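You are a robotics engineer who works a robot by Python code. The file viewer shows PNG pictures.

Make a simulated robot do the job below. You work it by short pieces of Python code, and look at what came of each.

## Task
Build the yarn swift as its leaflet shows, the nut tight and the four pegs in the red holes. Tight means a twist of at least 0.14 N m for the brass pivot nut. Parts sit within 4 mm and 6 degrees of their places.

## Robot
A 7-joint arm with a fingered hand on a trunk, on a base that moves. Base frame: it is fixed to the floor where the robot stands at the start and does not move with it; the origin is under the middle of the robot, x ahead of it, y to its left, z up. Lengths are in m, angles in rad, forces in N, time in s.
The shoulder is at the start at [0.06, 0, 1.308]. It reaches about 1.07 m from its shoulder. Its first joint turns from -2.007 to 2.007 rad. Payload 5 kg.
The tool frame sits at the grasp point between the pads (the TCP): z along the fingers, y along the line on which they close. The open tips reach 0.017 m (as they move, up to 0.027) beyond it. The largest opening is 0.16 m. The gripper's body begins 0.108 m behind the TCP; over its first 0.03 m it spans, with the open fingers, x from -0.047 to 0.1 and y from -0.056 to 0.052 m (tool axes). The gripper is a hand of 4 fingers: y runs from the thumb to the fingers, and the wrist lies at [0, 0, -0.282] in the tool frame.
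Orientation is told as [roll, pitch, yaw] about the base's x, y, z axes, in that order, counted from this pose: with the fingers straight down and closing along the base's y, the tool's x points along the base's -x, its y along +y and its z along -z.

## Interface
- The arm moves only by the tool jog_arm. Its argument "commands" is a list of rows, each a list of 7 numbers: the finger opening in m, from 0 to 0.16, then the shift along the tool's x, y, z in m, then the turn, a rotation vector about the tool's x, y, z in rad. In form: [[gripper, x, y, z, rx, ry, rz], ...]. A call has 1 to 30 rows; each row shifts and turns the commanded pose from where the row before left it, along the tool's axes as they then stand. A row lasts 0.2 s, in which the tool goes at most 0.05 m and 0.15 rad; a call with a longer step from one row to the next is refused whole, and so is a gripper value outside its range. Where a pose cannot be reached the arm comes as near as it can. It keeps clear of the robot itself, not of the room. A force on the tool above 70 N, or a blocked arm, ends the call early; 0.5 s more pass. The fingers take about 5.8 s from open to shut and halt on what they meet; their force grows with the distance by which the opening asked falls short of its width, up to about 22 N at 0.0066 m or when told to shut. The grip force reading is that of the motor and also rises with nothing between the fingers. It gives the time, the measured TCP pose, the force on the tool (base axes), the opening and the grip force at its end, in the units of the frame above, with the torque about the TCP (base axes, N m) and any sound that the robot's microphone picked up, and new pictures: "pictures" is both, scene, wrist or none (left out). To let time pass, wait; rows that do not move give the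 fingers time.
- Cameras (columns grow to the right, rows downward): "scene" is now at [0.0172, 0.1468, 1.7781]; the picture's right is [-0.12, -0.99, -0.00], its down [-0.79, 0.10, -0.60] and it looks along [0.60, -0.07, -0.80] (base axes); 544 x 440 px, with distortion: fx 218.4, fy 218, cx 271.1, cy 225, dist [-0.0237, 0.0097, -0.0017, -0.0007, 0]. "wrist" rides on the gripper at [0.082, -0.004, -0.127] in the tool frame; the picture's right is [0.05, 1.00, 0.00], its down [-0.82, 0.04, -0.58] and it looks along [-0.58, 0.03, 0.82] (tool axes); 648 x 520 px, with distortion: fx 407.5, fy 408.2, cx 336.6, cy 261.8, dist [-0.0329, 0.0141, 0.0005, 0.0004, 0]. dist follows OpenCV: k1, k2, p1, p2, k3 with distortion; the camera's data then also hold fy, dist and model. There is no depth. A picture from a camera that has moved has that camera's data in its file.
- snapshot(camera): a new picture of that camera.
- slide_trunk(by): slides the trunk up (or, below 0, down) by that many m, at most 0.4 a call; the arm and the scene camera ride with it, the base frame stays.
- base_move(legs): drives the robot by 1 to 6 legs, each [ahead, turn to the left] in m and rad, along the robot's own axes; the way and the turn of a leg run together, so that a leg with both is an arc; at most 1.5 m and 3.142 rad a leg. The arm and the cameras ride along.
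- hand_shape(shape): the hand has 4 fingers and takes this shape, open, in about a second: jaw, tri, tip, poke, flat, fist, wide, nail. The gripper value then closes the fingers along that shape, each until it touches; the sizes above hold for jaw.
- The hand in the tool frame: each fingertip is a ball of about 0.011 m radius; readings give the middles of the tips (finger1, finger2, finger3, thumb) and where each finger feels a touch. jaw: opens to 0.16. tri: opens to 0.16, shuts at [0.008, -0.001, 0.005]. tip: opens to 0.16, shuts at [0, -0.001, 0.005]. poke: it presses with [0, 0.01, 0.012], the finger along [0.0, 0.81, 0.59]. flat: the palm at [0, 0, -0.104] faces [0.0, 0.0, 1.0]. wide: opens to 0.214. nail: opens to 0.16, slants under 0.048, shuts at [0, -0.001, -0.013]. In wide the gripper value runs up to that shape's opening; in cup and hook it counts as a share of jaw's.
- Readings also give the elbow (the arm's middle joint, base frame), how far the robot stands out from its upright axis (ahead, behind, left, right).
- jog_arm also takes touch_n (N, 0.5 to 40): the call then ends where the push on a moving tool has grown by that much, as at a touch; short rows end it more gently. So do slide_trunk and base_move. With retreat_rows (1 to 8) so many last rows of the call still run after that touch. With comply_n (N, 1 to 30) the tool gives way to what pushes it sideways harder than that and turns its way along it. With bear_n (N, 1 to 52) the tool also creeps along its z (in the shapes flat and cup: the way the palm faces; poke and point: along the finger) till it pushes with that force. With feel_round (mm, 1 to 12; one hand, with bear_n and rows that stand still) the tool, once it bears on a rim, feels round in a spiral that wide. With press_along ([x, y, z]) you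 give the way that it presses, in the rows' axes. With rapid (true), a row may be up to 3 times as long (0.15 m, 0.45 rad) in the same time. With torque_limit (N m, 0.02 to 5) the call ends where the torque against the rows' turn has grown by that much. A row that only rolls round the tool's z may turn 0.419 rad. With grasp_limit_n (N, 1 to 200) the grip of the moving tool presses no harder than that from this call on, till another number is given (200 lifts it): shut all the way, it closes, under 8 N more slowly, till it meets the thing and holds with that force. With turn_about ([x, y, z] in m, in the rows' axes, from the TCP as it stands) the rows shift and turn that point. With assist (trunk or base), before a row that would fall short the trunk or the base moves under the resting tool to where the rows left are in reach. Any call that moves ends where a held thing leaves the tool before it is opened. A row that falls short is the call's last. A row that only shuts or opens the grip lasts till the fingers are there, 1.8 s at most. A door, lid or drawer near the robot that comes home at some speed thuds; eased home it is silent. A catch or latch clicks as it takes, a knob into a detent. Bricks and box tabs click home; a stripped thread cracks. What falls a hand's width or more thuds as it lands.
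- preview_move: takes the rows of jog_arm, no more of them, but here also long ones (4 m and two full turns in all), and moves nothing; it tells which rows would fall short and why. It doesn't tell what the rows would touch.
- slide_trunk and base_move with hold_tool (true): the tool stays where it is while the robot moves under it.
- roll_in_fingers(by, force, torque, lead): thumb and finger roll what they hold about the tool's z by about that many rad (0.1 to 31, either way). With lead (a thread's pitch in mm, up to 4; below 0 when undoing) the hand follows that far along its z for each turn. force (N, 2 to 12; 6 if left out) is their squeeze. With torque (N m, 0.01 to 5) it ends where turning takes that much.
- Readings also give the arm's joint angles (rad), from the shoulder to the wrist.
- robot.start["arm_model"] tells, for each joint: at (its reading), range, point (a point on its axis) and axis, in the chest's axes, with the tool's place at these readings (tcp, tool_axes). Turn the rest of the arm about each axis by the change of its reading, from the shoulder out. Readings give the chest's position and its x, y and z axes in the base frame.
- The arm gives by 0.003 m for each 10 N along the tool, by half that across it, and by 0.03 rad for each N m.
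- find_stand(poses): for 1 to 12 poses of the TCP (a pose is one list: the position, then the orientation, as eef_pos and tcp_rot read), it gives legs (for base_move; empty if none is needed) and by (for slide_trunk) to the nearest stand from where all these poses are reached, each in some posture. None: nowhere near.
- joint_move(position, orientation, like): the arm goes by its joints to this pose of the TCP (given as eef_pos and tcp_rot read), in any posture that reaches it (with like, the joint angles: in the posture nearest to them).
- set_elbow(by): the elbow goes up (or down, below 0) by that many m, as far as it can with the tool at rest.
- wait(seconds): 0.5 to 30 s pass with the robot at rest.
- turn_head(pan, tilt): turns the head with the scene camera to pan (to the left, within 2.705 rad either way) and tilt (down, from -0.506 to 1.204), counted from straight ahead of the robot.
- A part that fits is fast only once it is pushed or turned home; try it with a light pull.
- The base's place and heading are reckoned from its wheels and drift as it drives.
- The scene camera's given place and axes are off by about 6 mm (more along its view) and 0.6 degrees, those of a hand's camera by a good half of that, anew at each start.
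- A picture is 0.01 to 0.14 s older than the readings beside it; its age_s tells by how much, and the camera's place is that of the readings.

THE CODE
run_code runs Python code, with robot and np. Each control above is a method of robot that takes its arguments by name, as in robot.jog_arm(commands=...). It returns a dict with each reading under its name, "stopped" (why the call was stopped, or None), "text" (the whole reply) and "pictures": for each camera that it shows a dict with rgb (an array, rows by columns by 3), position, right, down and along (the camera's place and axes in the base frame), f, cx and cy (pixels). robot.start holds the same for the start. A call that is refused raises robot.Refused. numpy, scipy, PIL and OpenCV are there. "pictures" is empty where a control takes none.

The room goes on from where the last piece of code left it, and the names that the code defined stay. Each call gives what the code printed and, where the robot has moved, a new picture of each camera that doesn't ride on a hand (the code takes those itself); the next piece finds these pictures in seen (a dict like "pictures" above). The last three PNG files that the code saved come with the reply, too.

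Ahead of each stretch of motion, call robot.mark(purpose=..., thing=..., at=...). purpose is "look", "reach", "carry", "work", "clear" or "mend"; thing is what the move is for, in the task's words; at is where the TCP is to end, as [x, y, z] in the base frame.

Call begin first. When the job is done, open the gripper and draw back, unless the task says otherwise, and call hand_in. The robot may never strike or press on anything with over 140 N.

Request:
begin()

```text
The code runs in /workdir/runs/start0.
time: 0.0
eef_pos: [0.1144, -0.4693, 1.0696]
tcp_rot: [0.0, 0.001, -0.001]
ft_force: [-0.2, 1.1, 0.6]
moment: [-0.01, -0.02, 0.0]
opening: 0.16
grasp_force: 0.0
shape: jaw
fingertips: [[0.0299, 0.0905, 0.0075], [0.0001, 0.0899, 0.007], [-0.0301, 0.0897, 0.0074], [0.0, -0.0923, 0.0042]]
joint angles: [0.984, 0.506, -0.553, 2.047, 0.199, 0.808, 2.702]
elbow: [0.1609, -0.1911, 1.629]
trunk travel left (down, up): [-0.917, 0.073]
robot x, y, heading: [-0.0016, -0.004, -0.002]
stands out: [0.302, 0.302, 0.345, 0.577]
chest position: [0.0002, 0.0009, 1.3073]
chest axes: [[1.0, 0.0, 0.0], [0.0, 1.0, 0.0001], [0.0, -0.0001, 1.0]]
head pan, tilt: [-0.124, 0.923]
at 0 s; pictures: scene
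```

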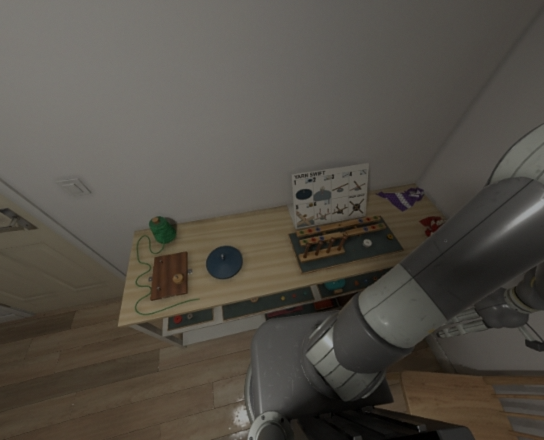

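```python
from PIL import Image
import cv2, json
s=robot.start
print({k:v for k,v in s.items() if k not in('pictures','text')})
p=s['pictures']['scene']
print({k:v for k,v in p.items() if k!='rgb'})
def crop(p,box,sc,name):
    im=Image.fromarray(p['rgb'] if isinstance(p,dict) else p).crop(box)
    im.resize((im.width*sc,im.height*sc),Image.LANCZOS).save(name)
crop(p,(270,150,450,290),6,'a.png')
crop(p,(110,190,290,330),6,'b.png')
w=robot.snapshot(camera='wrist')
print(w.keys())
Image.fromarray(w['pictures']['wrist']['rgb']).save('c.png')
```

```text
{'stopped': None, 'time': 0.0, 'eef_pos': [0.1144, -0.4693, 1.0696], 'tcp_rot': [0.0, 0.001, -0.001], 'ft_force': [-0.2, 1.1, 0.6], 'moment': [-0.01, -0.02, 0.0], 'opening': 0.16, 'grasp_force': 0.0, 'shape': 'jaw', 'fingertips': [[0.0299, 0.0905, 0.0075], [0.0001, 0.0899, 0.007], [-0.0301, 0.0897, 0.0074], [0.0, -0.0923, 0.0042]], 'joint angles': [0.984, 0.506, -0.553, 2.047, 0.199, 0.808, 2.702], 'elbow': [0.1609, -0.1911, 1.629], 'trunk travel left (down, up)': [-0.917, 0.073], 'robot x, y, heading': [-0.0016, -0.004, -0.002], 'stands out': [0.302, 0.302, 0.345, 0.577], 'chest position': [0.0002, 0.0009, 1.3073], 'chest axes': [[1.0, 0.0, 0.0], [0.0, 1.0, 0.0001], [0.0, -0.0001, 1.0]], 'head pan, tilt': [-0.124, 0.923], 'arm_model': {'at': [0.98454, 0.50667, -0.55257, 2.04657, 0.19809, 0.80879, 2.70142], 'range': [[-1.95477, 1.95477], [-0.31416, 2.70526], [-2.56563, 2.56563], [0.03491, 2.56563], [-2.86234, 2.86234], [-2.86234, 2.86234], [-3.00197, 3.00197]], 'point': [[0.06, 0.0001, -0.0999], [0.06, 0.0001, 0.0001], [0.0911, -0.0468, 0.1016], [0.1628, -0.1922, 0.322], [0.1535, -0.3014, 0.2487], [0.1146, -0.4683, 0.0435], [0.1146, -0.4683, -0.0265]], 'axis': [[0.0, -0.0001, -1.0], [0.833, 0.5533, 0.0], [0.2685, -0.4041, 0.8744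], [0.963, 0.0886, -0.2547], [-0.1456, -0.6242, -0.7676], [0.7834, -0.3692, -0.4999], [0.0001, -0.0004, -1.0]], 'slides': [False, False, False, False, False, False, False], 'tcp': [0.1146, -0.4684, -0.2382], 'tool_axes': [[-1.0, 0.0001, -0.0001], [0.0001, 1.0, -0.0004], [0.0001, -0.0004, -1.0]]}}
{'position': array([0.0172, 0.1468, 1.7781]), 'right': array([-1.241e-01, -9.923e-01, -1.000e-04]), 'down': array([-0.7912,  0.0991, -0.6034]), 'along': array([ 0.5988, -0.0748, -0.7974]), 'f': 218.4, 'cx': 271.1, 'cy': 225.0, 'fy': 218.0, 'dist': array([-0.0237,  0.0097, -0.0017, -0.0007,  0.    ]), 'model': 'radial', 'age_s': 0.052}
dict_keys(['stopped', 'text', 'taken', 'pictures'])
at 0 s; pictures: a.png, b.png, c.png
```

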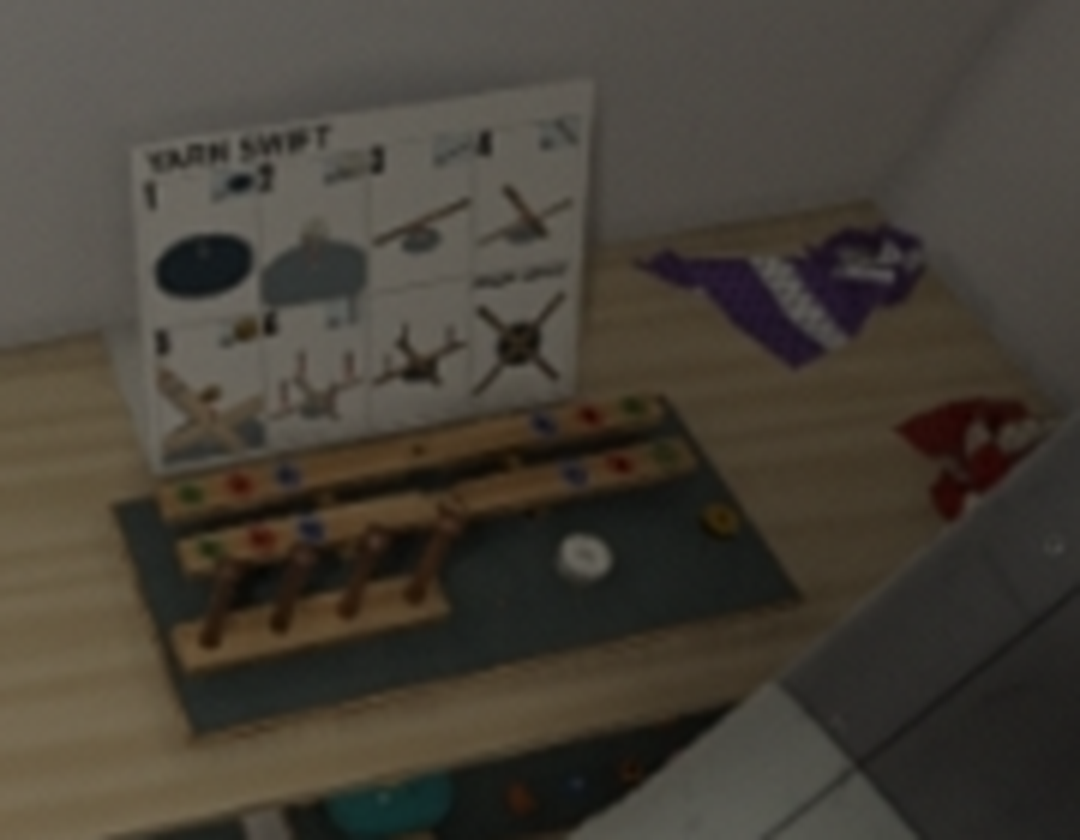

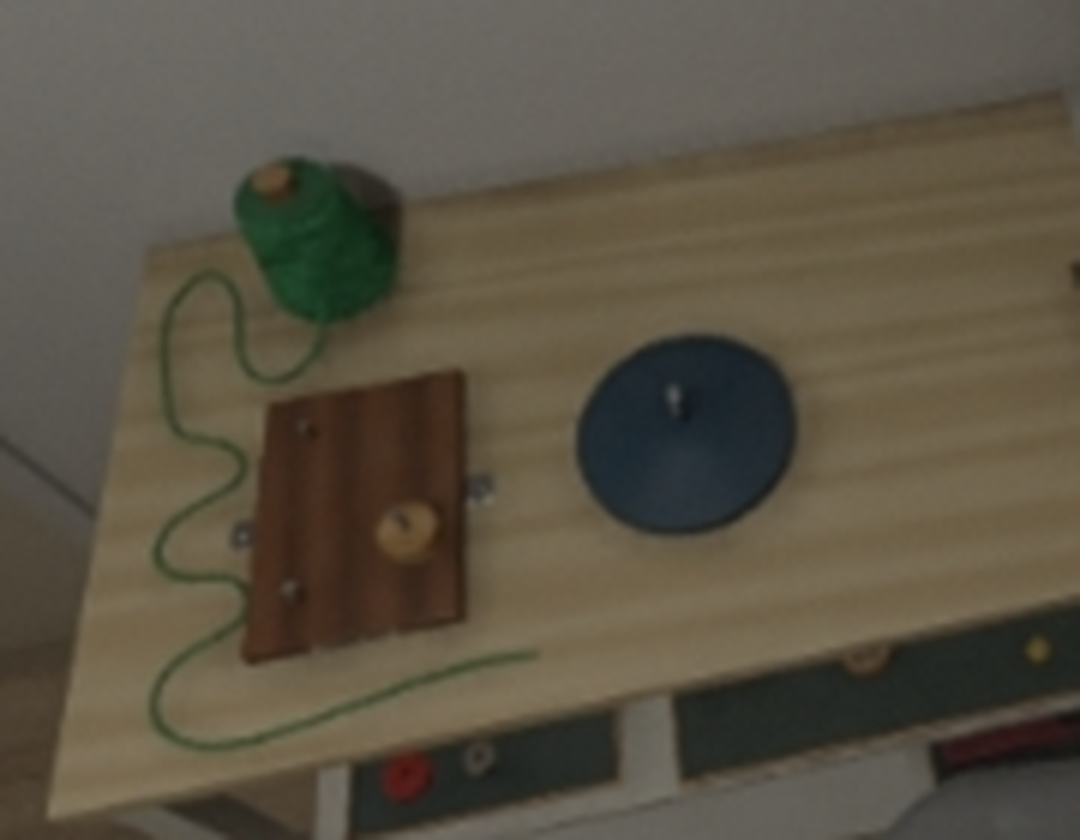

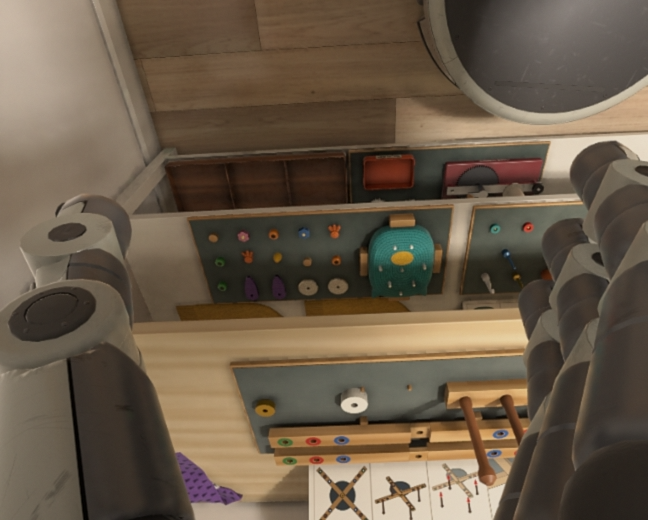

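```python
from scipy.spatial.transform import Rotation as Rot
S0=robot.start['pictures']['scene']; W0=w['pictures']['wrist']
print({k:v for k,v in W0.items() if k!='rgb'})
def Kof(p): return np.array([[p['f'],0,p['cx']],[0,p['fy'],p['cy']],[0,0,1.]])
def Rof(p):
    M=np.array([p['right'],p['down'],p['along']]).T
    U,_,Vt=np.linalg.svd(M); return U@Vt
def ray(p,uv):
    n=cv2.undistortPoints(np.array([[uv]],float),Kof(p),np.array(p['dist'],float))[0,0]
    d=Rof(p)@np.array([n[0],n[1],1.]); return np.array(p['position'],float),d/np.linalg.norm(d)
def onz(p,uv,z):
    o,d=ray(p,uv); return o+d*(z-o[2])/d[2]
def proj(p,X):
    X=np.atleast_2d(np.array(X,float)); Xc=(X-np.array(p['position']))@Rof(p)
    uv,_=cv2.projectPoints(Xc,np.zeros(3),np.zeros(3),Kof(p),np.array(p['dist'],float)); return uv[:,0]
def tri(obs):
    A=np.zeros((3,3));b=np.zeros(3)
    for p,uv in obs:
        o,d=ray(p,uv);M=np.eye(3)-np.outer(d,d);A+=M;b+=M@o
    X=np.linalg.solve(A,b)
    return X,[np.round(proj(p,X)[0]-uv,1) for p,uv in obs]
from PIL import ImageDraw
def zoom(p,box,sc,name,gain=1.0,step=10,pts=None,flip=False,gamma=1.0):
    a=p['rgb'] if isinstance(p,dict) else p
    a=(np.clip((a/255.*gain),0,1)**gamma*255).astype(np.uint8)
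    im=Image.fromarray(a).crop(box); im=im.resize((im.width*sc,im.height*sc),Image.BICUBIC)
    d=ImageDraw.Draw(im)
    if pts is not None:
        for u,v in pts:
            x=(u-box[0]+.5)*sc;y=(v-box[1]+.5)*sc; d.ellipse((x-1.5,y-1.5,x+1.5,y+1.5),fill=(255,0,255))
    if flip: im=im.rotate(180)
    elif step:
        for u in range((box[0]//step+1)*step,box[2],step):
            x=(u-box[0]+.5)*sc; d.line((x,0,x,8),fill=(255,255,0)); d.text((x-8,9),str(u),fill=(255,255,0))
        for v in range((box[1]//step+1)*step,box[3],step):
            y=(v-box[1]+.5)*sc; d.line((0,y,8,y),fill=(255,255,0)); d.text((10,y-5),str(v),fill=(255,255,0))
    im.save(name)
zoom(W0,(220,340,400,520),6,'a.png')
zoom(W0,(380,340,560,520),6,'b.png')
ims=[robot.snapshot(camera='scene')['pictures']['scene'] for i in range(8)]
Sa=dict(ims[0]); Sa['rgb']=np.mean([i['rgb'] for i in ims],0).astype(np.uint8)
print(np.std([i['rgb'].astype(float) for i in ims],0).mean())
zoom(Sa,(280,155,410,280),8,'c.png',gain=1.8)
```

```text
{'position': array([ 0.0339, -0.4731,  1.1945]), 'right': array([-5.000e-02,  9.988e-01, -7.000e-04]), 'down': array([0.8145, 0.0412, 0.5787]), 'along': array([ 0.578 ,  0.0284, -0.8156]), 'f': 407.5, 'cx': 336.6, 'cy': 261.8, 'fy': 408.2, 'dist': array([-0.0329,  0.0141,  0.0005,  0.0004,  0.    ]), 'model': 'radial', 'age_s': 0.051}
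0.6903070507908725
at 0 s; pictures: a.png, b.png, c.png
```

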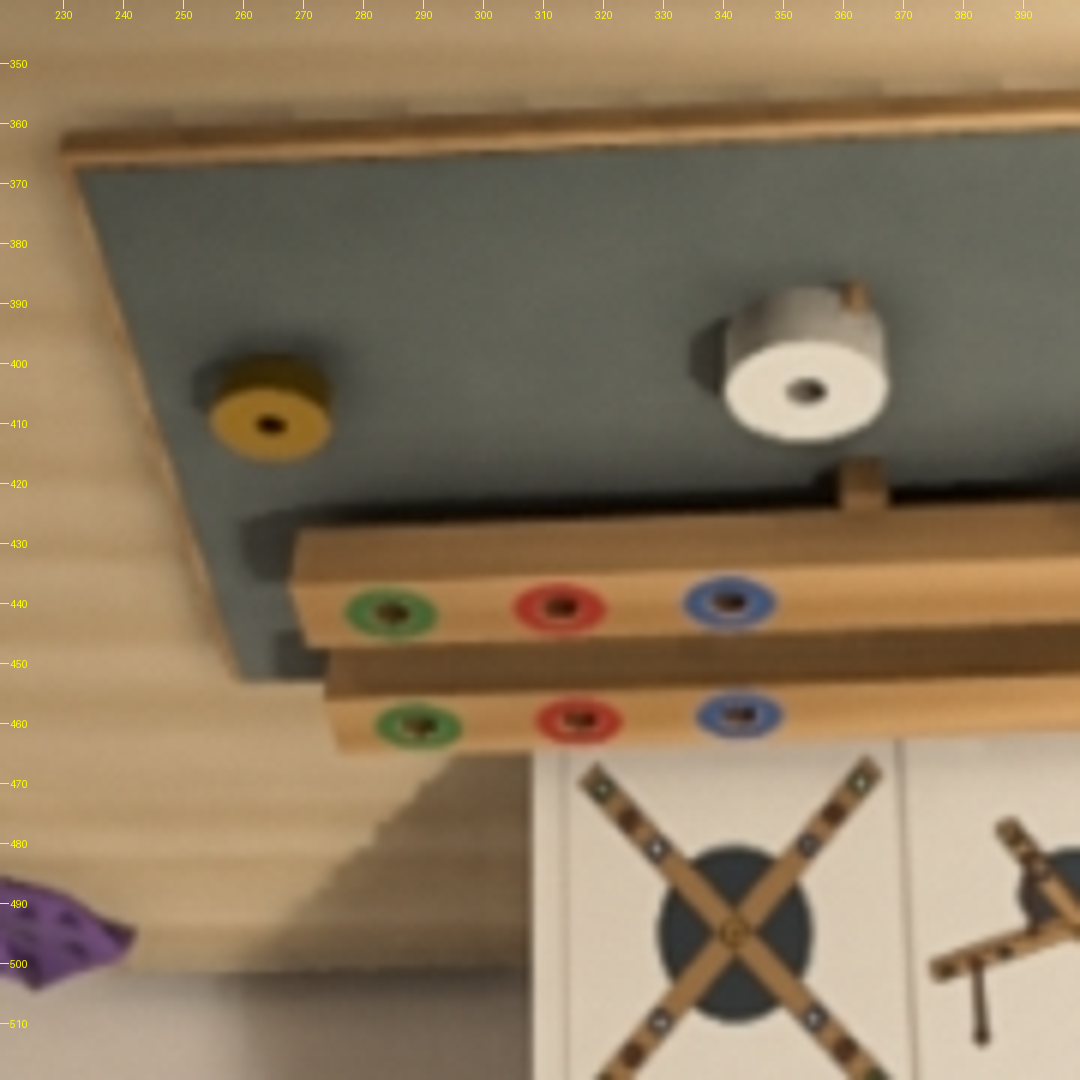

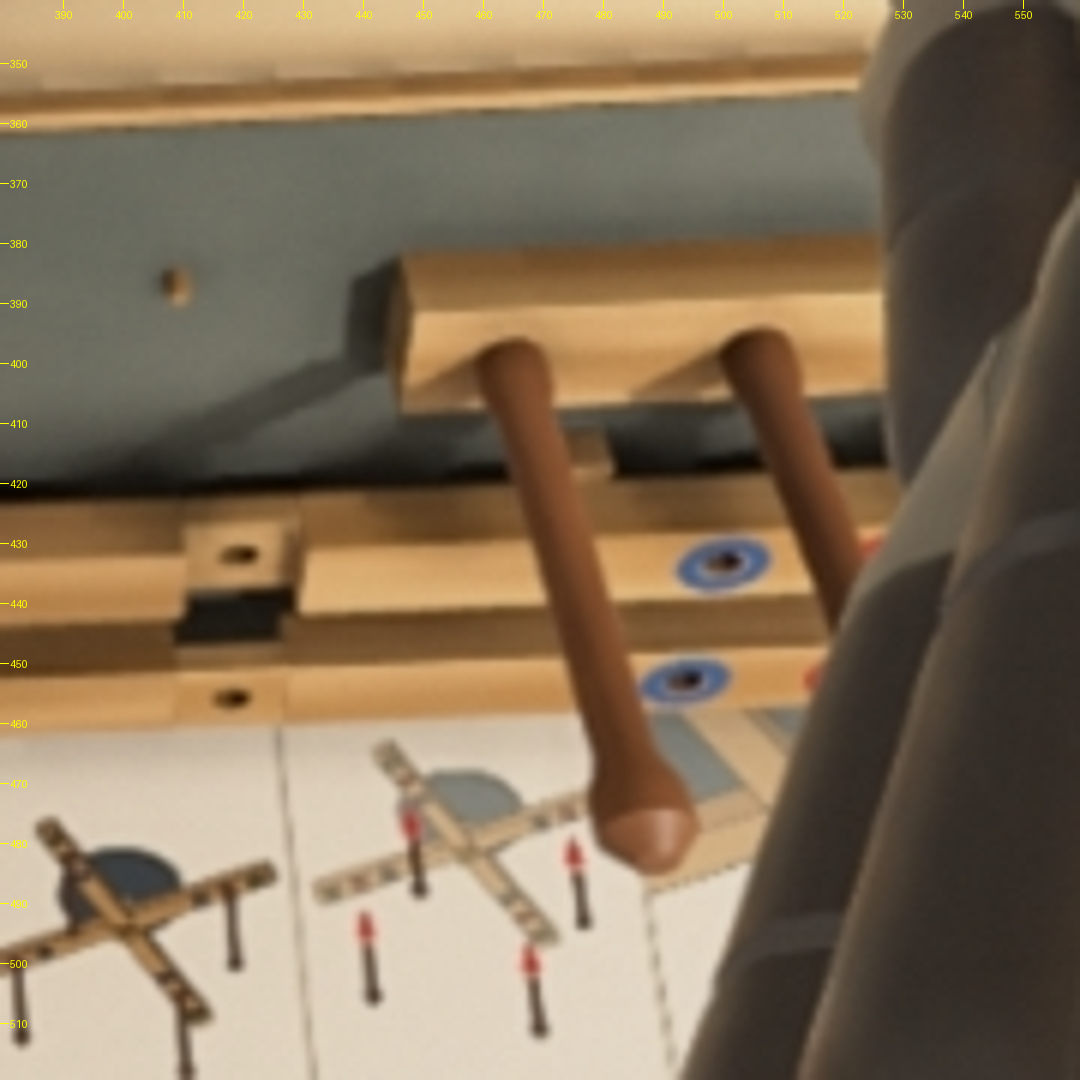

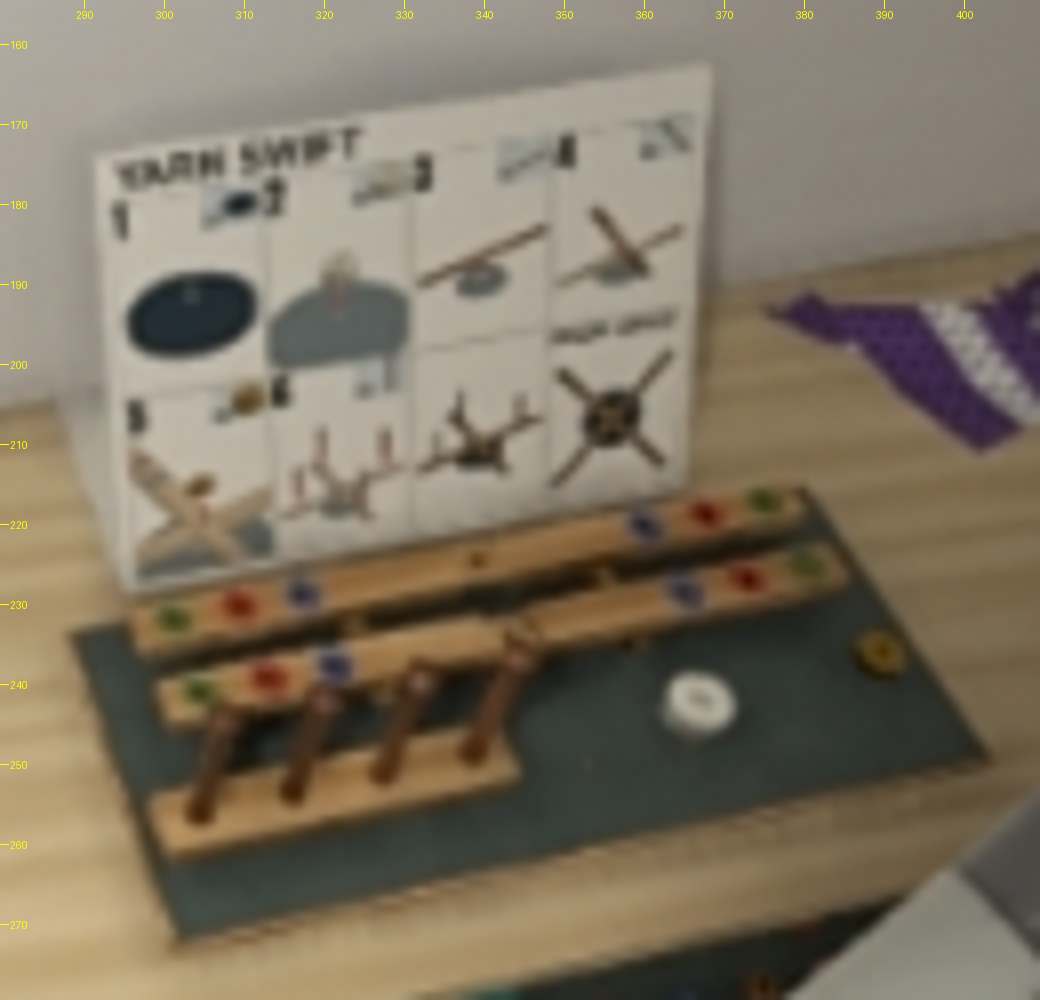

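```python
def zz(box,sc,x,y): return (box[0]+x/sc-.5, box[1]+y/sc-.5)
A=lambda x,y:zz((220,340),6,x,y); B=lambda x,y:zz((380,340),6,x,y); C=lambda x,y:zz((280,155),8,x,y)
pairs={'nut':(A(271,425),C(882,652)),'spacer':(A(806,391),C(700,699)),
'n_g':(A(392,613),C(806,567)),'n_r':(A(561,608),C(748,579)),'n_b':(A(730,602),C(685,592)),
'f_g':(A(419,726),C(765,501)),'f_r':(A(580,720),C(707,513)),'f_b':(A(739,715),C(645,525)),
'n_b2':(B(723,562),C(335,665)),'f_b2':(B(685,680),C(302,593)),'f_c':(B(232,698),C(477,560)),
'peg1top':(B(648,835),C(520,658)),'matc':(A(62,150),C(992,760)),'rackc':(B(415,313),C(520,760))}
for k,(a,c) in pairs.items():
    X,e=tri([(W0,a),(Sa,c)]); print(k,X.round(4),e)
zoom(Sa,(195,235,255,290),16,'a.png',gain=2.2,step=5)
```

```text
nut [ 0.5804 -0.557   0.8235] [array([-1. ,  1.1]), array([-0.3,  0.3])]
spacer [ 0.5606 -0.4225  0.8226] [array([-0.9,  1.3]), array([-0.3,  0.4])]
n_g [ 0.6461 -0.5273  0.8351] [array([-1.2,  1.5]), array([-0.4,  0.4])]
n_r [ 0.6402 -0.4827  0.8361] [array([-1.4,  1.7]), array([-0.4,  0.5])]
n_b [ 0.6365 -0.4377  0.8347] [array([-1.1,  1.4]), array([-0.3,  0.4])]
f_g [ 0.704  -0.5219  0.8353] [array([-1.6,  1.9]), array([-0.5,  0.5])]
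f_r [ 0.6984 -0.477   0.8354] [array([-1.6,  2. ]), array([-0.5,  0.6])]
f_b [ 0.6956 -0.4321  0.8336] [array([-1.2,  1.6]), array([-0.4,  0.5])]
n_b2 [ 0.6089 -0.189   0.8337] [array([-0.9,  1.6]), array([-0.3,  0.5])]
f_b2 [ 0.6686 -0.1822  0.8326] [array([-1. ,  1.8]), array([-0.3,  0.6])]
f_c [ 0.6804 -0.307   0.8338] [array([-1.1,  1.6]), array([-0.3,  0.5])]
peg1top [ 0.535  -0.2602  0.9409] [array([-0.2,  0.4]), array([-0.1,  0.1])]
matc [ 0.5026 -0.6059  0.8029] [array([-1. ,  1.1]), array([-0.3,  0.3])]
rackc [ 0.5269 -0.2878  0.8237] [array([-2.1,  3.6]), array([-0.5,  1.1])]
at 0 s; pictures: a.png
```

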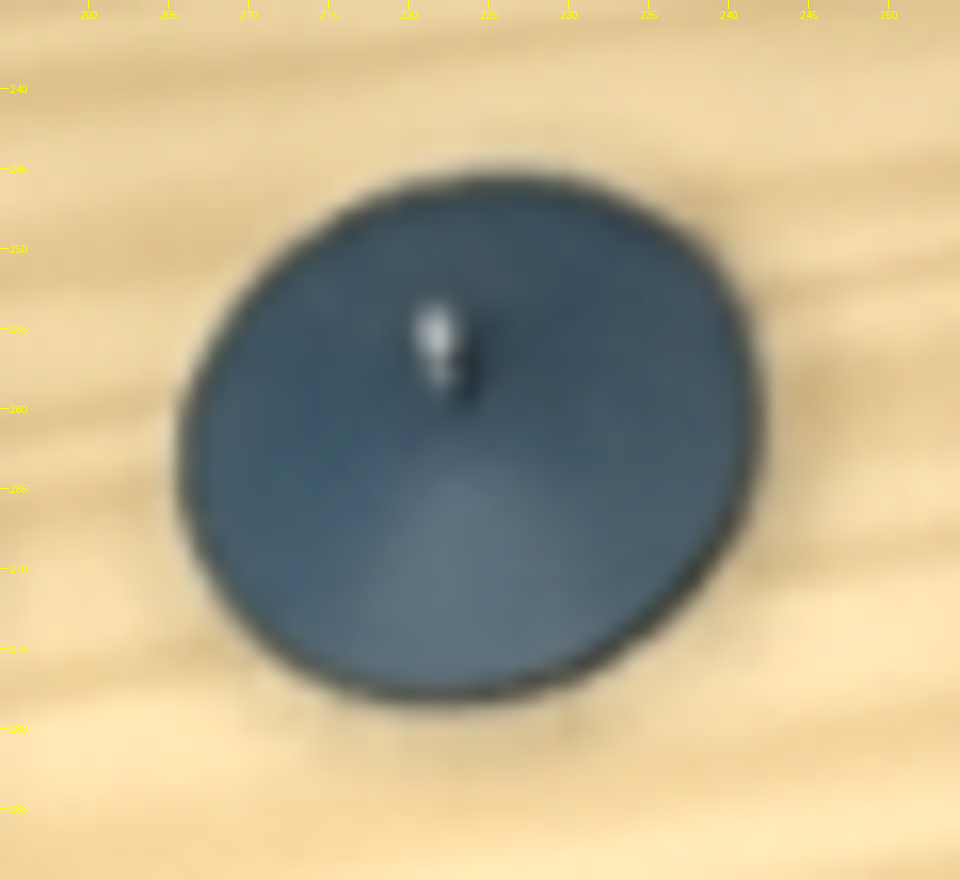

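```python
Bz=lambda x,y:zz((110,190),6,x,y); Az=lambda x,y:zz((270,150),6,x,y); D=lambda x,y:zz((195,235),16,x,y)
zt=0.798
for k,uv,z in [('FL',Bz(48,820),zt),('BL',Bz(146,245),zt),('F2',Bz(1079,594),zt),('F3',Az(330,790),zt),('F4',Az(740,703),zt),('BR',Az(875,200),zt),
 ('baseL',D(178,470),.808),('baseR',D(768,410),.808),('baseT',D(500,170),.808),('baseB',D(430,700),.803),('postb',D(450,395),.825),
 ('brdBR',Bz(465,370),.815),('brdFR',Bz(466,618),.815),('knob',Bz(408,530),.835),('tab',Bz(482,490),zt),('cone',Bz(335,262),zt),('yarnend',Bz(537,655),zt),
 ('lfBL',C(128,600),zt),('lfBR',C(686,495),zt)]:
    print(k,onz(Sa,uv,z).round(3))
for z in (1.0,1.03,1.06): print(z,onz(Sa,C(96,155),z).round(3),onz(Sa,C(711,65),z).round(3))
print(tri([(W0,A(735,933)),(Sa,C(611,418))]))
print(tri([(W0,B(125,915)),(Sa,C(480,447))]))
ps=[[0.56,-0.42,0.815,0,0,-0.5],[0.58,-0.557,0.815,0,0,-0.6],[0.68,-0.307,0.825,0,0,-1.46],[0.57,0.32,0.85,0,0,0.5],[0.70,0.45,1.0,0,0,0.5]]
print(robot.find_stand(poses=ps))
print(robot.find_stand(poses=[ps[0]]+ps[2:]))
```

```text
FL [0.302 0.761 0.798]
BL [0.81  0.817 0.798]
F2 [0.377 0.017 0.798]
F3 [ 0.391 -0.154  0.798]
F4 [ 0.42  -0.511  0.798]
BR [ 0.982 -0.943  0.798]
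baseL [0.547 0.405 0.808]
baseR [0.546 0.224 0.808]
baseT [0.644 0.307 0.808]
baseB [0.464 0.328 0.803]
postb [0.553 0.319 0.825]
brdBR [0.627 0.501 0.815]
brdFR [0.408 0.479 0.815]
knob [0.476 0.523 0.835]
tab [0.522 0.482 0.798]
cone [0.769 0.638 0.798]
yarnend [0.38  0.428 0.798]
lfBL [ 0.705 -0.075  0.798]
lfBR [ 0.747 -0.497  0.798]
1.0 [ 0.934 -0.08   1.   ] [ 0.978 -0.536  1.   ]
1.03 [ 0.899 -0.071  1.03 ] [ 0.941 -0.51   1.03 ]
1.06 [ 0.863 -0.062  1.06 ] [ 0.904 -0.484  1.06 ]
(array([ 0.77494512, -0.42921039,  0.85624845]), [array([-1.3,  1.8]), array([-0.4,  0.5])])
(array([ 0.76026156, -0.32856733,  0.85586354]), [array([-1.2,  1.9]), array([-0.4,  0.5])])
{'stopped': None, 'text': 'legs: None\nby: None', 'legs': None, 'by': None, 'pictures': {}}
{'stopped': None, 'text': 'legs: None\nby: None', 'legs': None, 'by': None, 'pictures': {}}
at 0 s; pictures: scene
```

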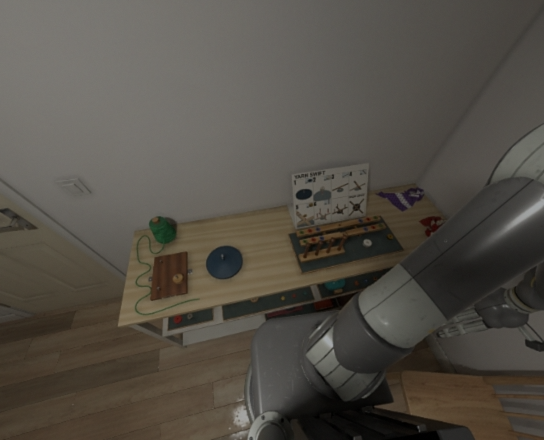

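```python
am=robot.start['arm_model']
q0=np.array(am['at']);RNG=np.array(am['range']);PT=np.array(am['point']);AX=np.array(am['axis']);AX/=np.linalg.norm(AX,axis=1)[:,None]
R0=np.diag([-1.,1,-1])
def Rrpy(rpy): return Rot.from_euler('xyz',rpy).as_matrix()@R0
def rpyR(R): return Rot.from_matrix(R@R0).as_euler('xyz')
def fk(q,full=False):
    R=np.eye(3);t=np.zeros(3);P=[];Ax=[]
    for i in range(7):
        P.append(R@PT[i]+t);Ax.append(R@AX[i])
        Ri=Rot.from_rotvec(AX[i]*(q[i]-q0[i])).as_matrix()
        t=t+R@(PT[i]-Ri@PT[i]);R=R@Ri
    p=R@np.array(am['tcp'])+t;Rt=R@np.array(am['tool_axes']).T
    return (p,Rt,np.array(P),np.array(Ax)) if full else (p,Rt)
def ik(p,R,q,n=60):
    q=np.array(q,float)
    for _ in range(n):
        pp,RR,P,Ax=fk(q,True)
        e=np.r_[p-pp,Rot.from_matrix(R@RR.T).as_rotvec()]
        if np.linalg.norm(e)<1e-5:break
        J=np.r_[np.cross(Ax,pp-P).T,Ax.T]
        dq=J.T@np.linalg.solve(J@J.T+1e-4*np.eye(6),e); dq*=min(1,0.2/np.abs(dq).max())
        q=q+dq
    return q,np.linalg.norm(e)
def sim(wps,ch,q=q0,yaw0=0):
    p=fk(q)[0]+ch;y=yaw0
    for nm,P,Y in wps:
        for s in np.linspace(0,1,25)[1:]:
            q,e=ik(p+(np.array(P)-p)*s-ch,Rrpy([0,0,y+(Y-y)*s]),q)
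        p=np.array(P);y=Y
        print(nm,q.round(2),round(e,4),(fk(q,True)[2][3]+ch).round(2))
    return q
ch=np.array([0,0,1.307])
sim([('look',[.45,-.35,1.07],0),('sp',[.56,-.42,.815],0),('post',[.55,.32,.87],1.2),('armA',[.623,-.313,.83],1.68),('post',[.55,.32,.87],1.68),('armB',[.68,-.307,.83],1.68),('post',[.55,.32,.87],3.25),('nut',[.58,-.557,.815],1.68)],ch)
for P in ([.56,-.42,.815,0,0,.5],[.58,-.557,.815,0,0,1],[.68,-.307,.825,0,0,1.68],[.55,.32,.85,0,0,1.68],[.72,.34,1.0,0,0,1.68],[.53,.49,1.0,0,0,1.68],[.67,.44,.96,0,0,1.68]):
    print(P,robot.find_stand(poses=[P])['text'].replace('\n',' '))
```

```text
look [ 0.32  0.6  -0.51  1.87  0.17  0.9   3.42] 0.0 [ 0.29 -0.1   1.61]
sp [ 0.48  1.31 -0.36  1.21  0.33  0.83  3.48] 0.0 [ 0.39 -0.19  1.37]
post [-0.74  1.05 -0.22  1.58  0.2   0.64  3.67] 0.0 [0.33 0.23 1.47]
armA [ 0.51  1.22  0.01  1.28 -0.21  0.75  2.34] 0.0 [ 0.39 -0.18  1.4 ]
post [-0.66  1.04 -0.11  1.58  0.02  0.62  3.32] 0.0 [0.34 0.21 1.47]
armB [ 0.45  1.33 -0.02  1.02 -0.22  0.92  2.32] 0.0 [ 0.41 -0.17  1.36]
post [-0.41  1.05  0.22  1.58 -0.54  0.64  2.14] 0.0 [0.38 0.15 1.47]
nut [ 0.82  1.71  0.04  0.26 -0.44  1.39  1.82] 0.0098 [ 0.32 -0.28  1.21]
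[0.56, -0.42, 0.815, 0, 0, 0.5] legs: [[0.0, -0.785], [0.1061, 0.0], [0.0, 0.785]] by: 0.0
[0.58, -0.557, 0.815, 0, 0, 1] legs: [[0.0, -1.107], [0.1677, 0.0], [0.0, 1.107]] by: -0.1
[0.68, -0.307, 0.825, 0, 0, 1.68] legs: [[0.0, -0.785], [0.1061, 0.0], [0.0, 0.785]] by: 0.0
[0.55, 0.32, 0.85, 0, 0, 1.68] legs: [] by: 0.0
[0.72, 0.34, 1.0, 0, 0, 1.68] legs: [[0.0, -1.571], [-0.225, 0.0], [0.0, 1.571]] by: 0.0
[0.53, 0.49, 1.0, 0, 0, 1.68] legs: [[0.0, -1.571], [-0.075, 0.0], [0.0, 1.571]] by: 0.0
[0.67, 0.44, 0.96, 0, 0, 1.68] legs: [[0.0, -1.571], [-0.3, 0.0], [0.0, 1.571]] by: 0.0
at 0 s; pictures: scene
```

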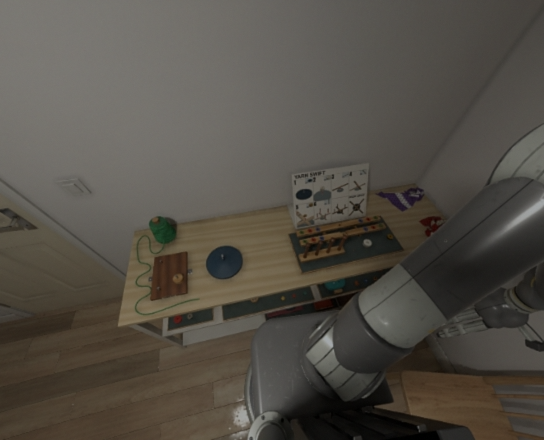

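```python
cur=dict(robot.start)
def pose(r=None):
    r=r or cur
    return np.array(r['eef_pos'],float),Rrpy(r['tcp_rot'])
def rows_from(p,R,poses,g):
    rows=[]
    for i,(P,RR) in enumerate(poses):
        gi=g[i] if hasattr(g,'__len__') else g
        rows.append([float(gi)]+[float(x) for x in R.T@(np.array(P)-p)]+[float(x) for x in Rot.from_matrix(R.T@RR).as_rotvec()])
        p=np.array(P,float);R=RR
    return rows
def prev(wps):
    p,R=pose()
    r=robot.preview_move(commands=rows_from(p,R,[(w[:3],Rrpy(w[3:] if len(w)==6 else [0,0,w[3]])) for w in wps],0.08))
    print(r['text'])
prev([[.42,-.5,1.08,.55],[.56,-.42,.9,1.0],[.56,-.42,.815,1.0]])
prev([[.42,-.5,1.08,.55],[.56,-.42,.9,1.68],[.68,-.307,.825,1.68],[.58,-.557,.815,1.68]])
prev([[.42,-.5,1.08,.55],[.56,-.42,1.0,1.68],[.55,.32,1.0,3.0],[.72,.34,1.0,3.0],[.72,.34,.95,3.0]])
```

```text
every row is in reach
fingertips at the last pose, as now bent (base frame): [[0.469, -0.396, 0.808], [0.485, -0.37, 0.808], [0.501, -0.345, 0.808], [0.638, -0.469, 0.811]]
would fall short: row 4 (row 4: the arm is stretched; short by 0.01 m and 0.0 rad; the last pose is in reach with the trunk moved by -0.05 m; with assist the robot looks for a place from which the rows are in reach)
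fingertips at the last pose, as now bent (base frame): [[0.494, -0.596, 0.808], [0.491, -0.566, 0.808], [0.488, -0.536, 0.808], [0.672, -0.546, 0.811]]
every row is in reach
fingertips at the last pose, as now bent (base frame): [[0.737, 0.248, 0.943], [0.707, 0.252, 0.943], [0.677, 0.256, 0.943], [0.733, 0.432, 0.946]]
at 0 s; pictures: scene
```

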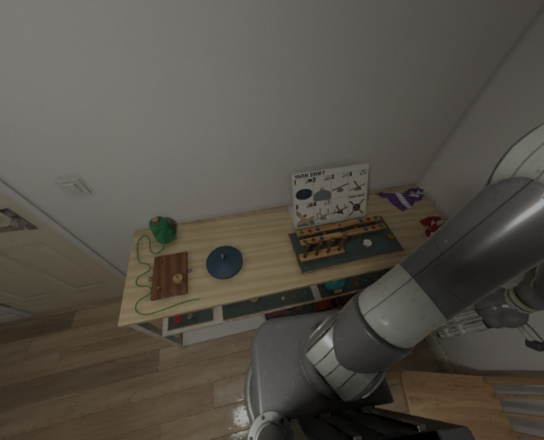

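```python
from scipy.interpolate import PchipInterpolator
p_,R_=pose(robot.start)
CAMt=R_.T@(W0['position']-p_); CAMR=R_.T@Rof(W0)
print(CAMt,CAMR.round(3))
def vcam(w):
    R=Rrpy(w[3:] if len(w)==6 else [0,0,w[3]]);c=dict(W0);M=R@CAMR
    c.update(position=np.array(w[:3])+R@CAMt,right=M[:,0],down=M[:,1],along=M[:,2]);return c
LF=[[.705,-.075,.8],[.75,-.49,.8],[.863,-.062,1.06],[.904,-.484,1.06],[.56,-.42,.82]]
for w_ in ([.40,-.48,1.10,0,-.3,.5],[.42,-.47,1.10,0,-.25,.5],[.38,-.46,1.10,0,-.25,.4]):
    print(proj(vcam(w_),LF).round(0).tolist())
state={'yaw':0.0,'g':0.16}
LOG=[];PICS={}
def upd(r,show=True):
    global cur
    cur=r;LOG.append({k:v for k,v in r.items() if k!='pictures'})
    y=r['tcp_rot'][2]; state['yaw']=y+2*np.pi*np.round((state['yaw']-y)/(2*np.pi))
    if show:
        print('\n'.join(l for l in r['text'].split('\n') if not l.startswith(('chest axes','stands out','head pan','robot x','trunk travel'))))
    return r
def w6(w): return list(w) if len(w)==6 else list(w[:3])+[0,0,w[3]]
def plan(wps,v=0.042,wv=0.13,nmin=2):
    p,R=pose();s0=list(p)+[cur['tcp_rot'][0],cur['tcp_rot'][1],state['yaw']]
    Wp=np.array([s0]+[w6(w) for w in wps],float)
    d=np.diff(Wp,axis=0);L=np.maximum(np.linalg.norm(d[:,:3],axis=1)/v,np.linalg.norm(d[:,3:],axis=1)/wv)+1e-6
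    t=np.r_[0,np.cumsum(L)];f=PchipInterpolator(t,Wp)
    tt=np.linspace(0,t[-1],600);Q=f(tt);d=np.diff(Q,axis=0)
    s=np.r_[0,np.cumsum(np.maximum(np.linalg.norm(d[:,:3],axis=1)/v,np.linalg.norm(d[:,3:],axis=1)/wv)+1e-12)]
    n=nmin
    while True:
        k=np.arange(n);pr=np.minimum(1,np.minimum((k+1)/2.5,(n-k)/3.2))
        if pr.sum()>=s[-1]:break
        n+=1
    return f(np.interp(np.cumsum(pr)/pr.sum()*s[-1],s,tt))
def go(wps,g=None,v=0.042,wv=0.13,pic=None,dry=False,show=True,still=0,nmin=2,gfrom=0,**kw):
    Q=plan(wps,v,wv,nmin);p,R=pose()
    g=state['g'] if g is None else g
    gs=[state['g'] if i<gfrom else g for i in range(len(Q))]
    rows=rows_from(p,R,[(q[:3],Rrpy(q[3:])) for q in Q],gs)+[[g,0,0,0,0,0,0]]*still
    if dry:
        print(len(rows),robot.preview_move(commands=rows[:30])['text']);return Q
    state['g']=g
    for i in range(0,len(rows),30):
        r=robot.jog_arm(commands=rows[i:i+30],**kw)
        if r['stopped']:break
        state['yaw']=Q[min(i+29,len(Q)-1),5]
    upd(r,show)
    if pic: snap(pic)
    return r
def snap(name,cam='wrist',n=3):
    ims=[robot.snapshot(camera=cam)['pictures'][cam] for i in range(n)]
    c=dict(ims[-1]);c['rgb']=np.mean([i['rgb'] for i in ims[-2:]],0).astype(np.uint8);c['tcp']=pose();c['tips']=np.array(cur['fingertips']);PICS[name]=c
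    Image.fromarray(c['rgb']).resize((c['rgb'].shape[1]*2,c['rgb'].shape[0]*2),Image.BICUBIC).save(name+'.png');return c
go([[.40,-.47,1.10,0,-.25,.45]],dry=True);
```

```text
[ 0.08062102 -0.0038805  -0.12481944] [[ 0.051 -0.814 -0.579]
 [ 0.999  0.042  0.029]
 [ 0.001 -0.579  0.815]]
[[447.0, 287.0], [203.0, 212.0], [408.0, 468.0], [129.0, 433.0], [311.0, 147.0]]
[[451.0, 296.0], [200.0, 216.0], [412.0, 486.0], [118.0, 446.0], [312.0, 145.0]]
[[460.0, 300.0], [210.0, 241.0], [431.0, 489.0], [147.0, 459.0], [303.0, 171.0]]
9 every row is in reach
fingertips at the last pose, as now bent (base frame): [[0.336, -0.4, 1.086], [0.362, -0.387, 1.093], [0.389, -0.375, 1.1], [0.441, -0.552, 1.096]]
at 0 s; pictures: scene
```

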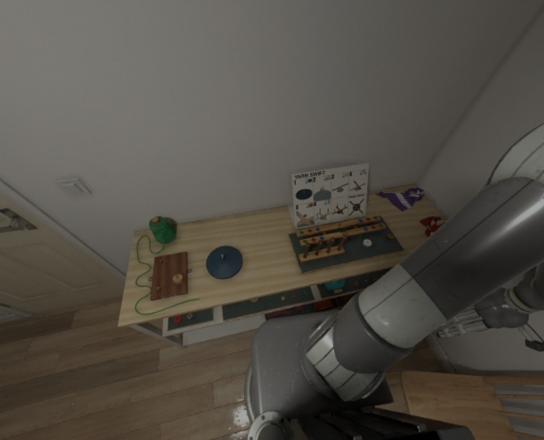

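```python
wl=[.37,-.46,1.09,0,-.25,.31]
print(proj(vcam(wl),LF).round(0).tolist())
go([wl],dry=True)
robot.mark(purpose='reach',thing='white spacer (reading the leaflet on the way)',at=wl[:3])
go([wl],pic='w1')
zoom(PICS['w1'],(170,230,510,520),4,'a.png',flip=True)
```

```text
[[484.0, 301.0], [230.0, 258.0], [465.0, 495.0], [181.0, 474.0], [314.0, 185.0]]
9 every row is in reach
fingertips at the last pose, as now bent (base frame): [[0.317, -0.382, 1.076], [0.344, -0.373, 1.083], [0.372, -0.364, 1.091], [0.399, -0.546, 1.086]]
time: 2.3
eef_pos: [0.3719, -0.4579, 1.0908]
tcp_rot: [0.001, -0.248, 0.314]
ft_force: [-0.3, 1.2, -0.3]
moment: [-0.03, 0.01, -0.03]
opening: 0.16
grasp_force: 0.0
shape: jaw
fingertips: [[0.0304, 0.0906, 0.0053], [-0.0004, 0.0898, 0.0056], [-0.0299, 0.0909, 0.006], [0.0, -0.0923, 0.0042]]
joint angles: [0.86, 0.571, -0.3, 1.815, 0.312, 0.965, 2.627]
elbow: [0.2106, -0.191, 1.6136]
joints allow a turn about the tool's z of: [1.745, -6.283]
chest position: [-0.0011, 0.0007, 1.3087]
at 2 s; pictures: scene, w1.png, a.png
```

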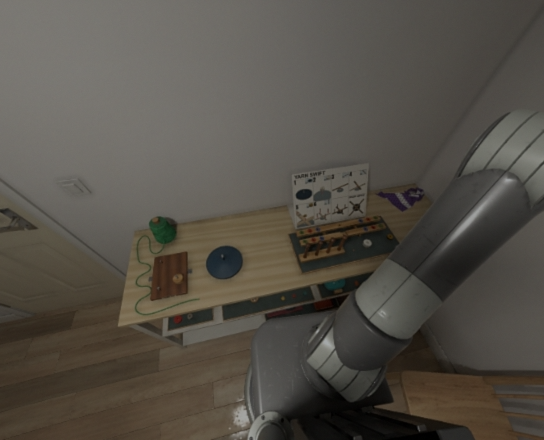

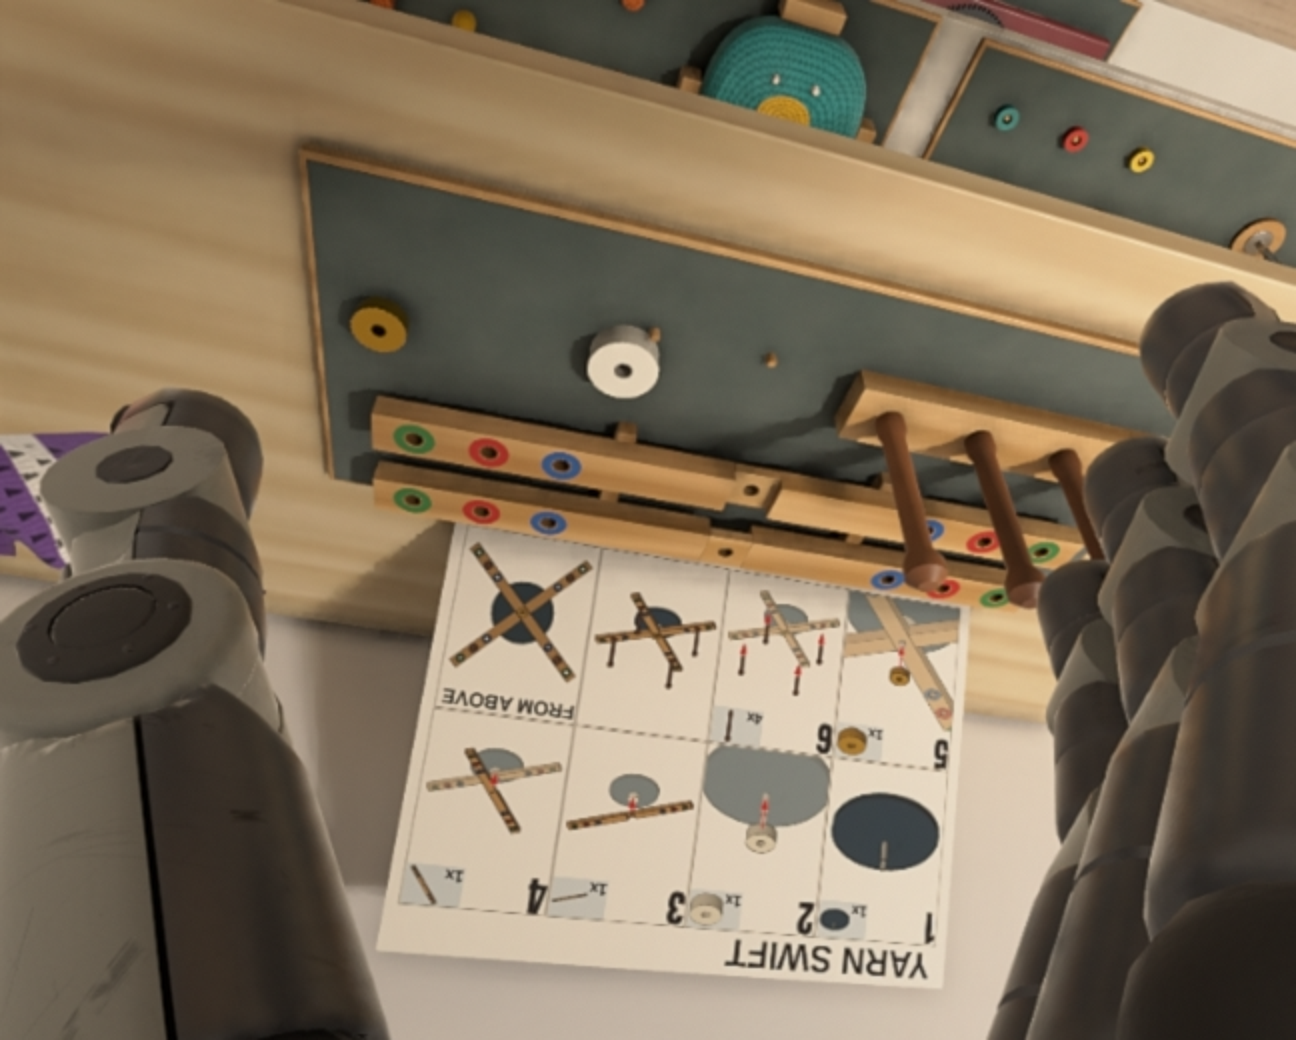

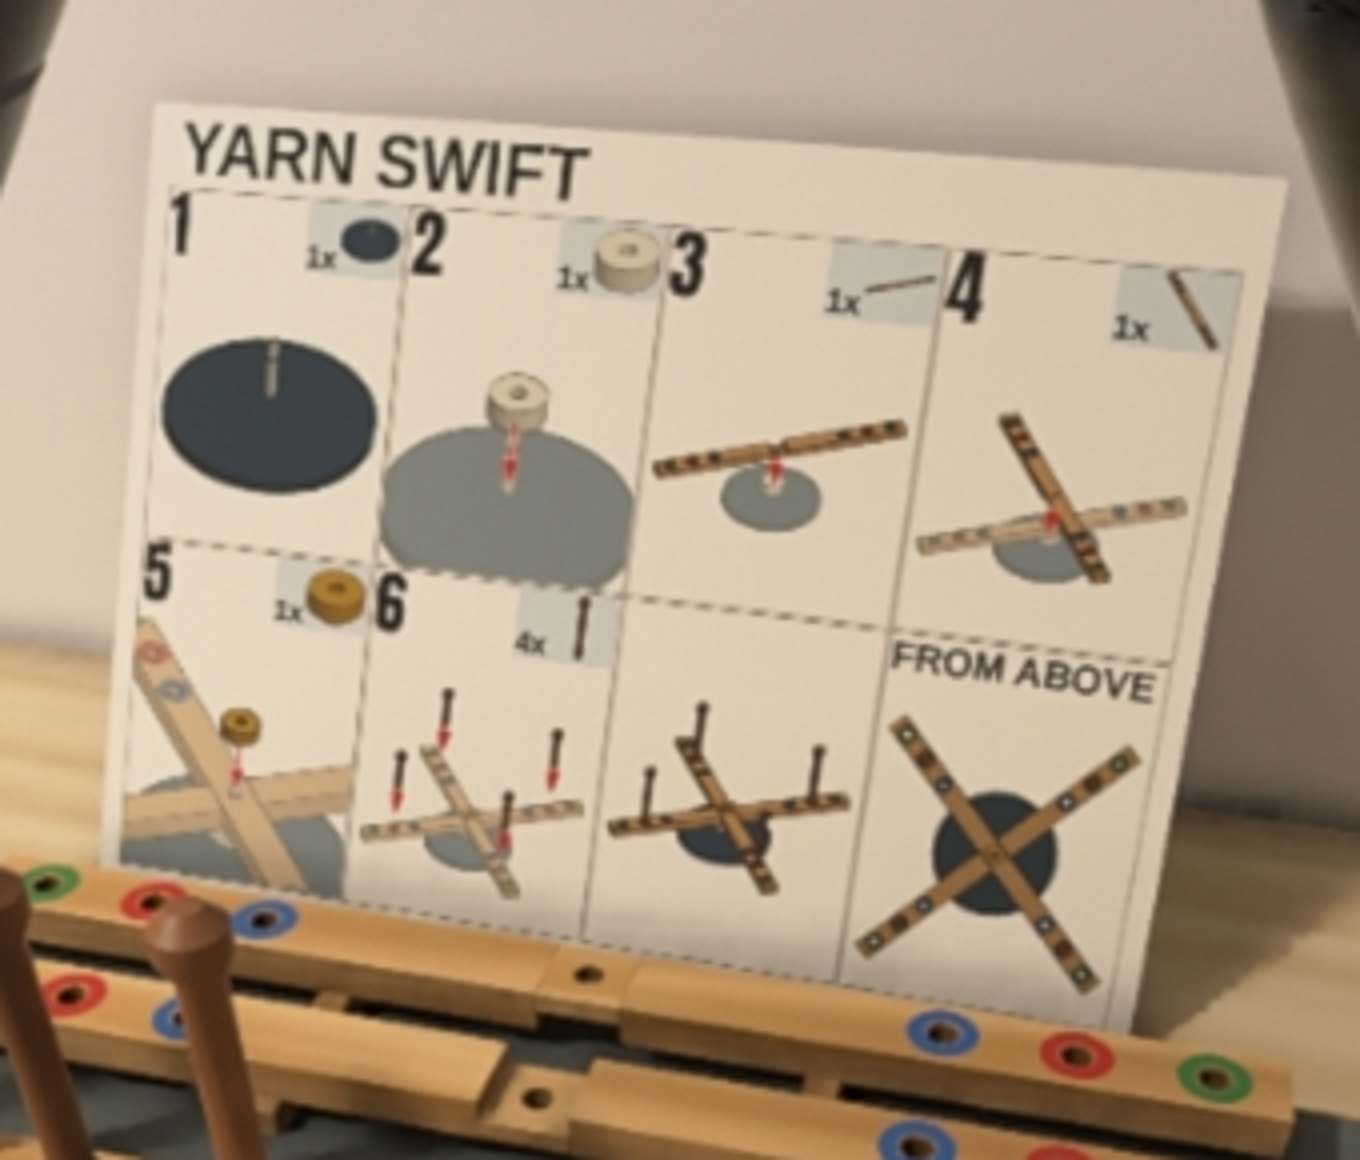

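```python
W1=PICS['w1'];p_,R_=pose();print(R_.T@(W1['position']-p_),(R_.T@Rof(W1)).round(3))
zoom(W1,(160,135,345,280),6,'a.png')
zoom(W1,(345,160,545,320),6,'b.png')
```

```text
[ 0.08224586 -0.00490642 -0.12646243] [[ 0.051 -0.815 -0.577]
 [ 0.999  0.04   0.03 ]
 [-0.001 -0.578  0.816]]
at 2 s; pictures: a.png, b.png
```

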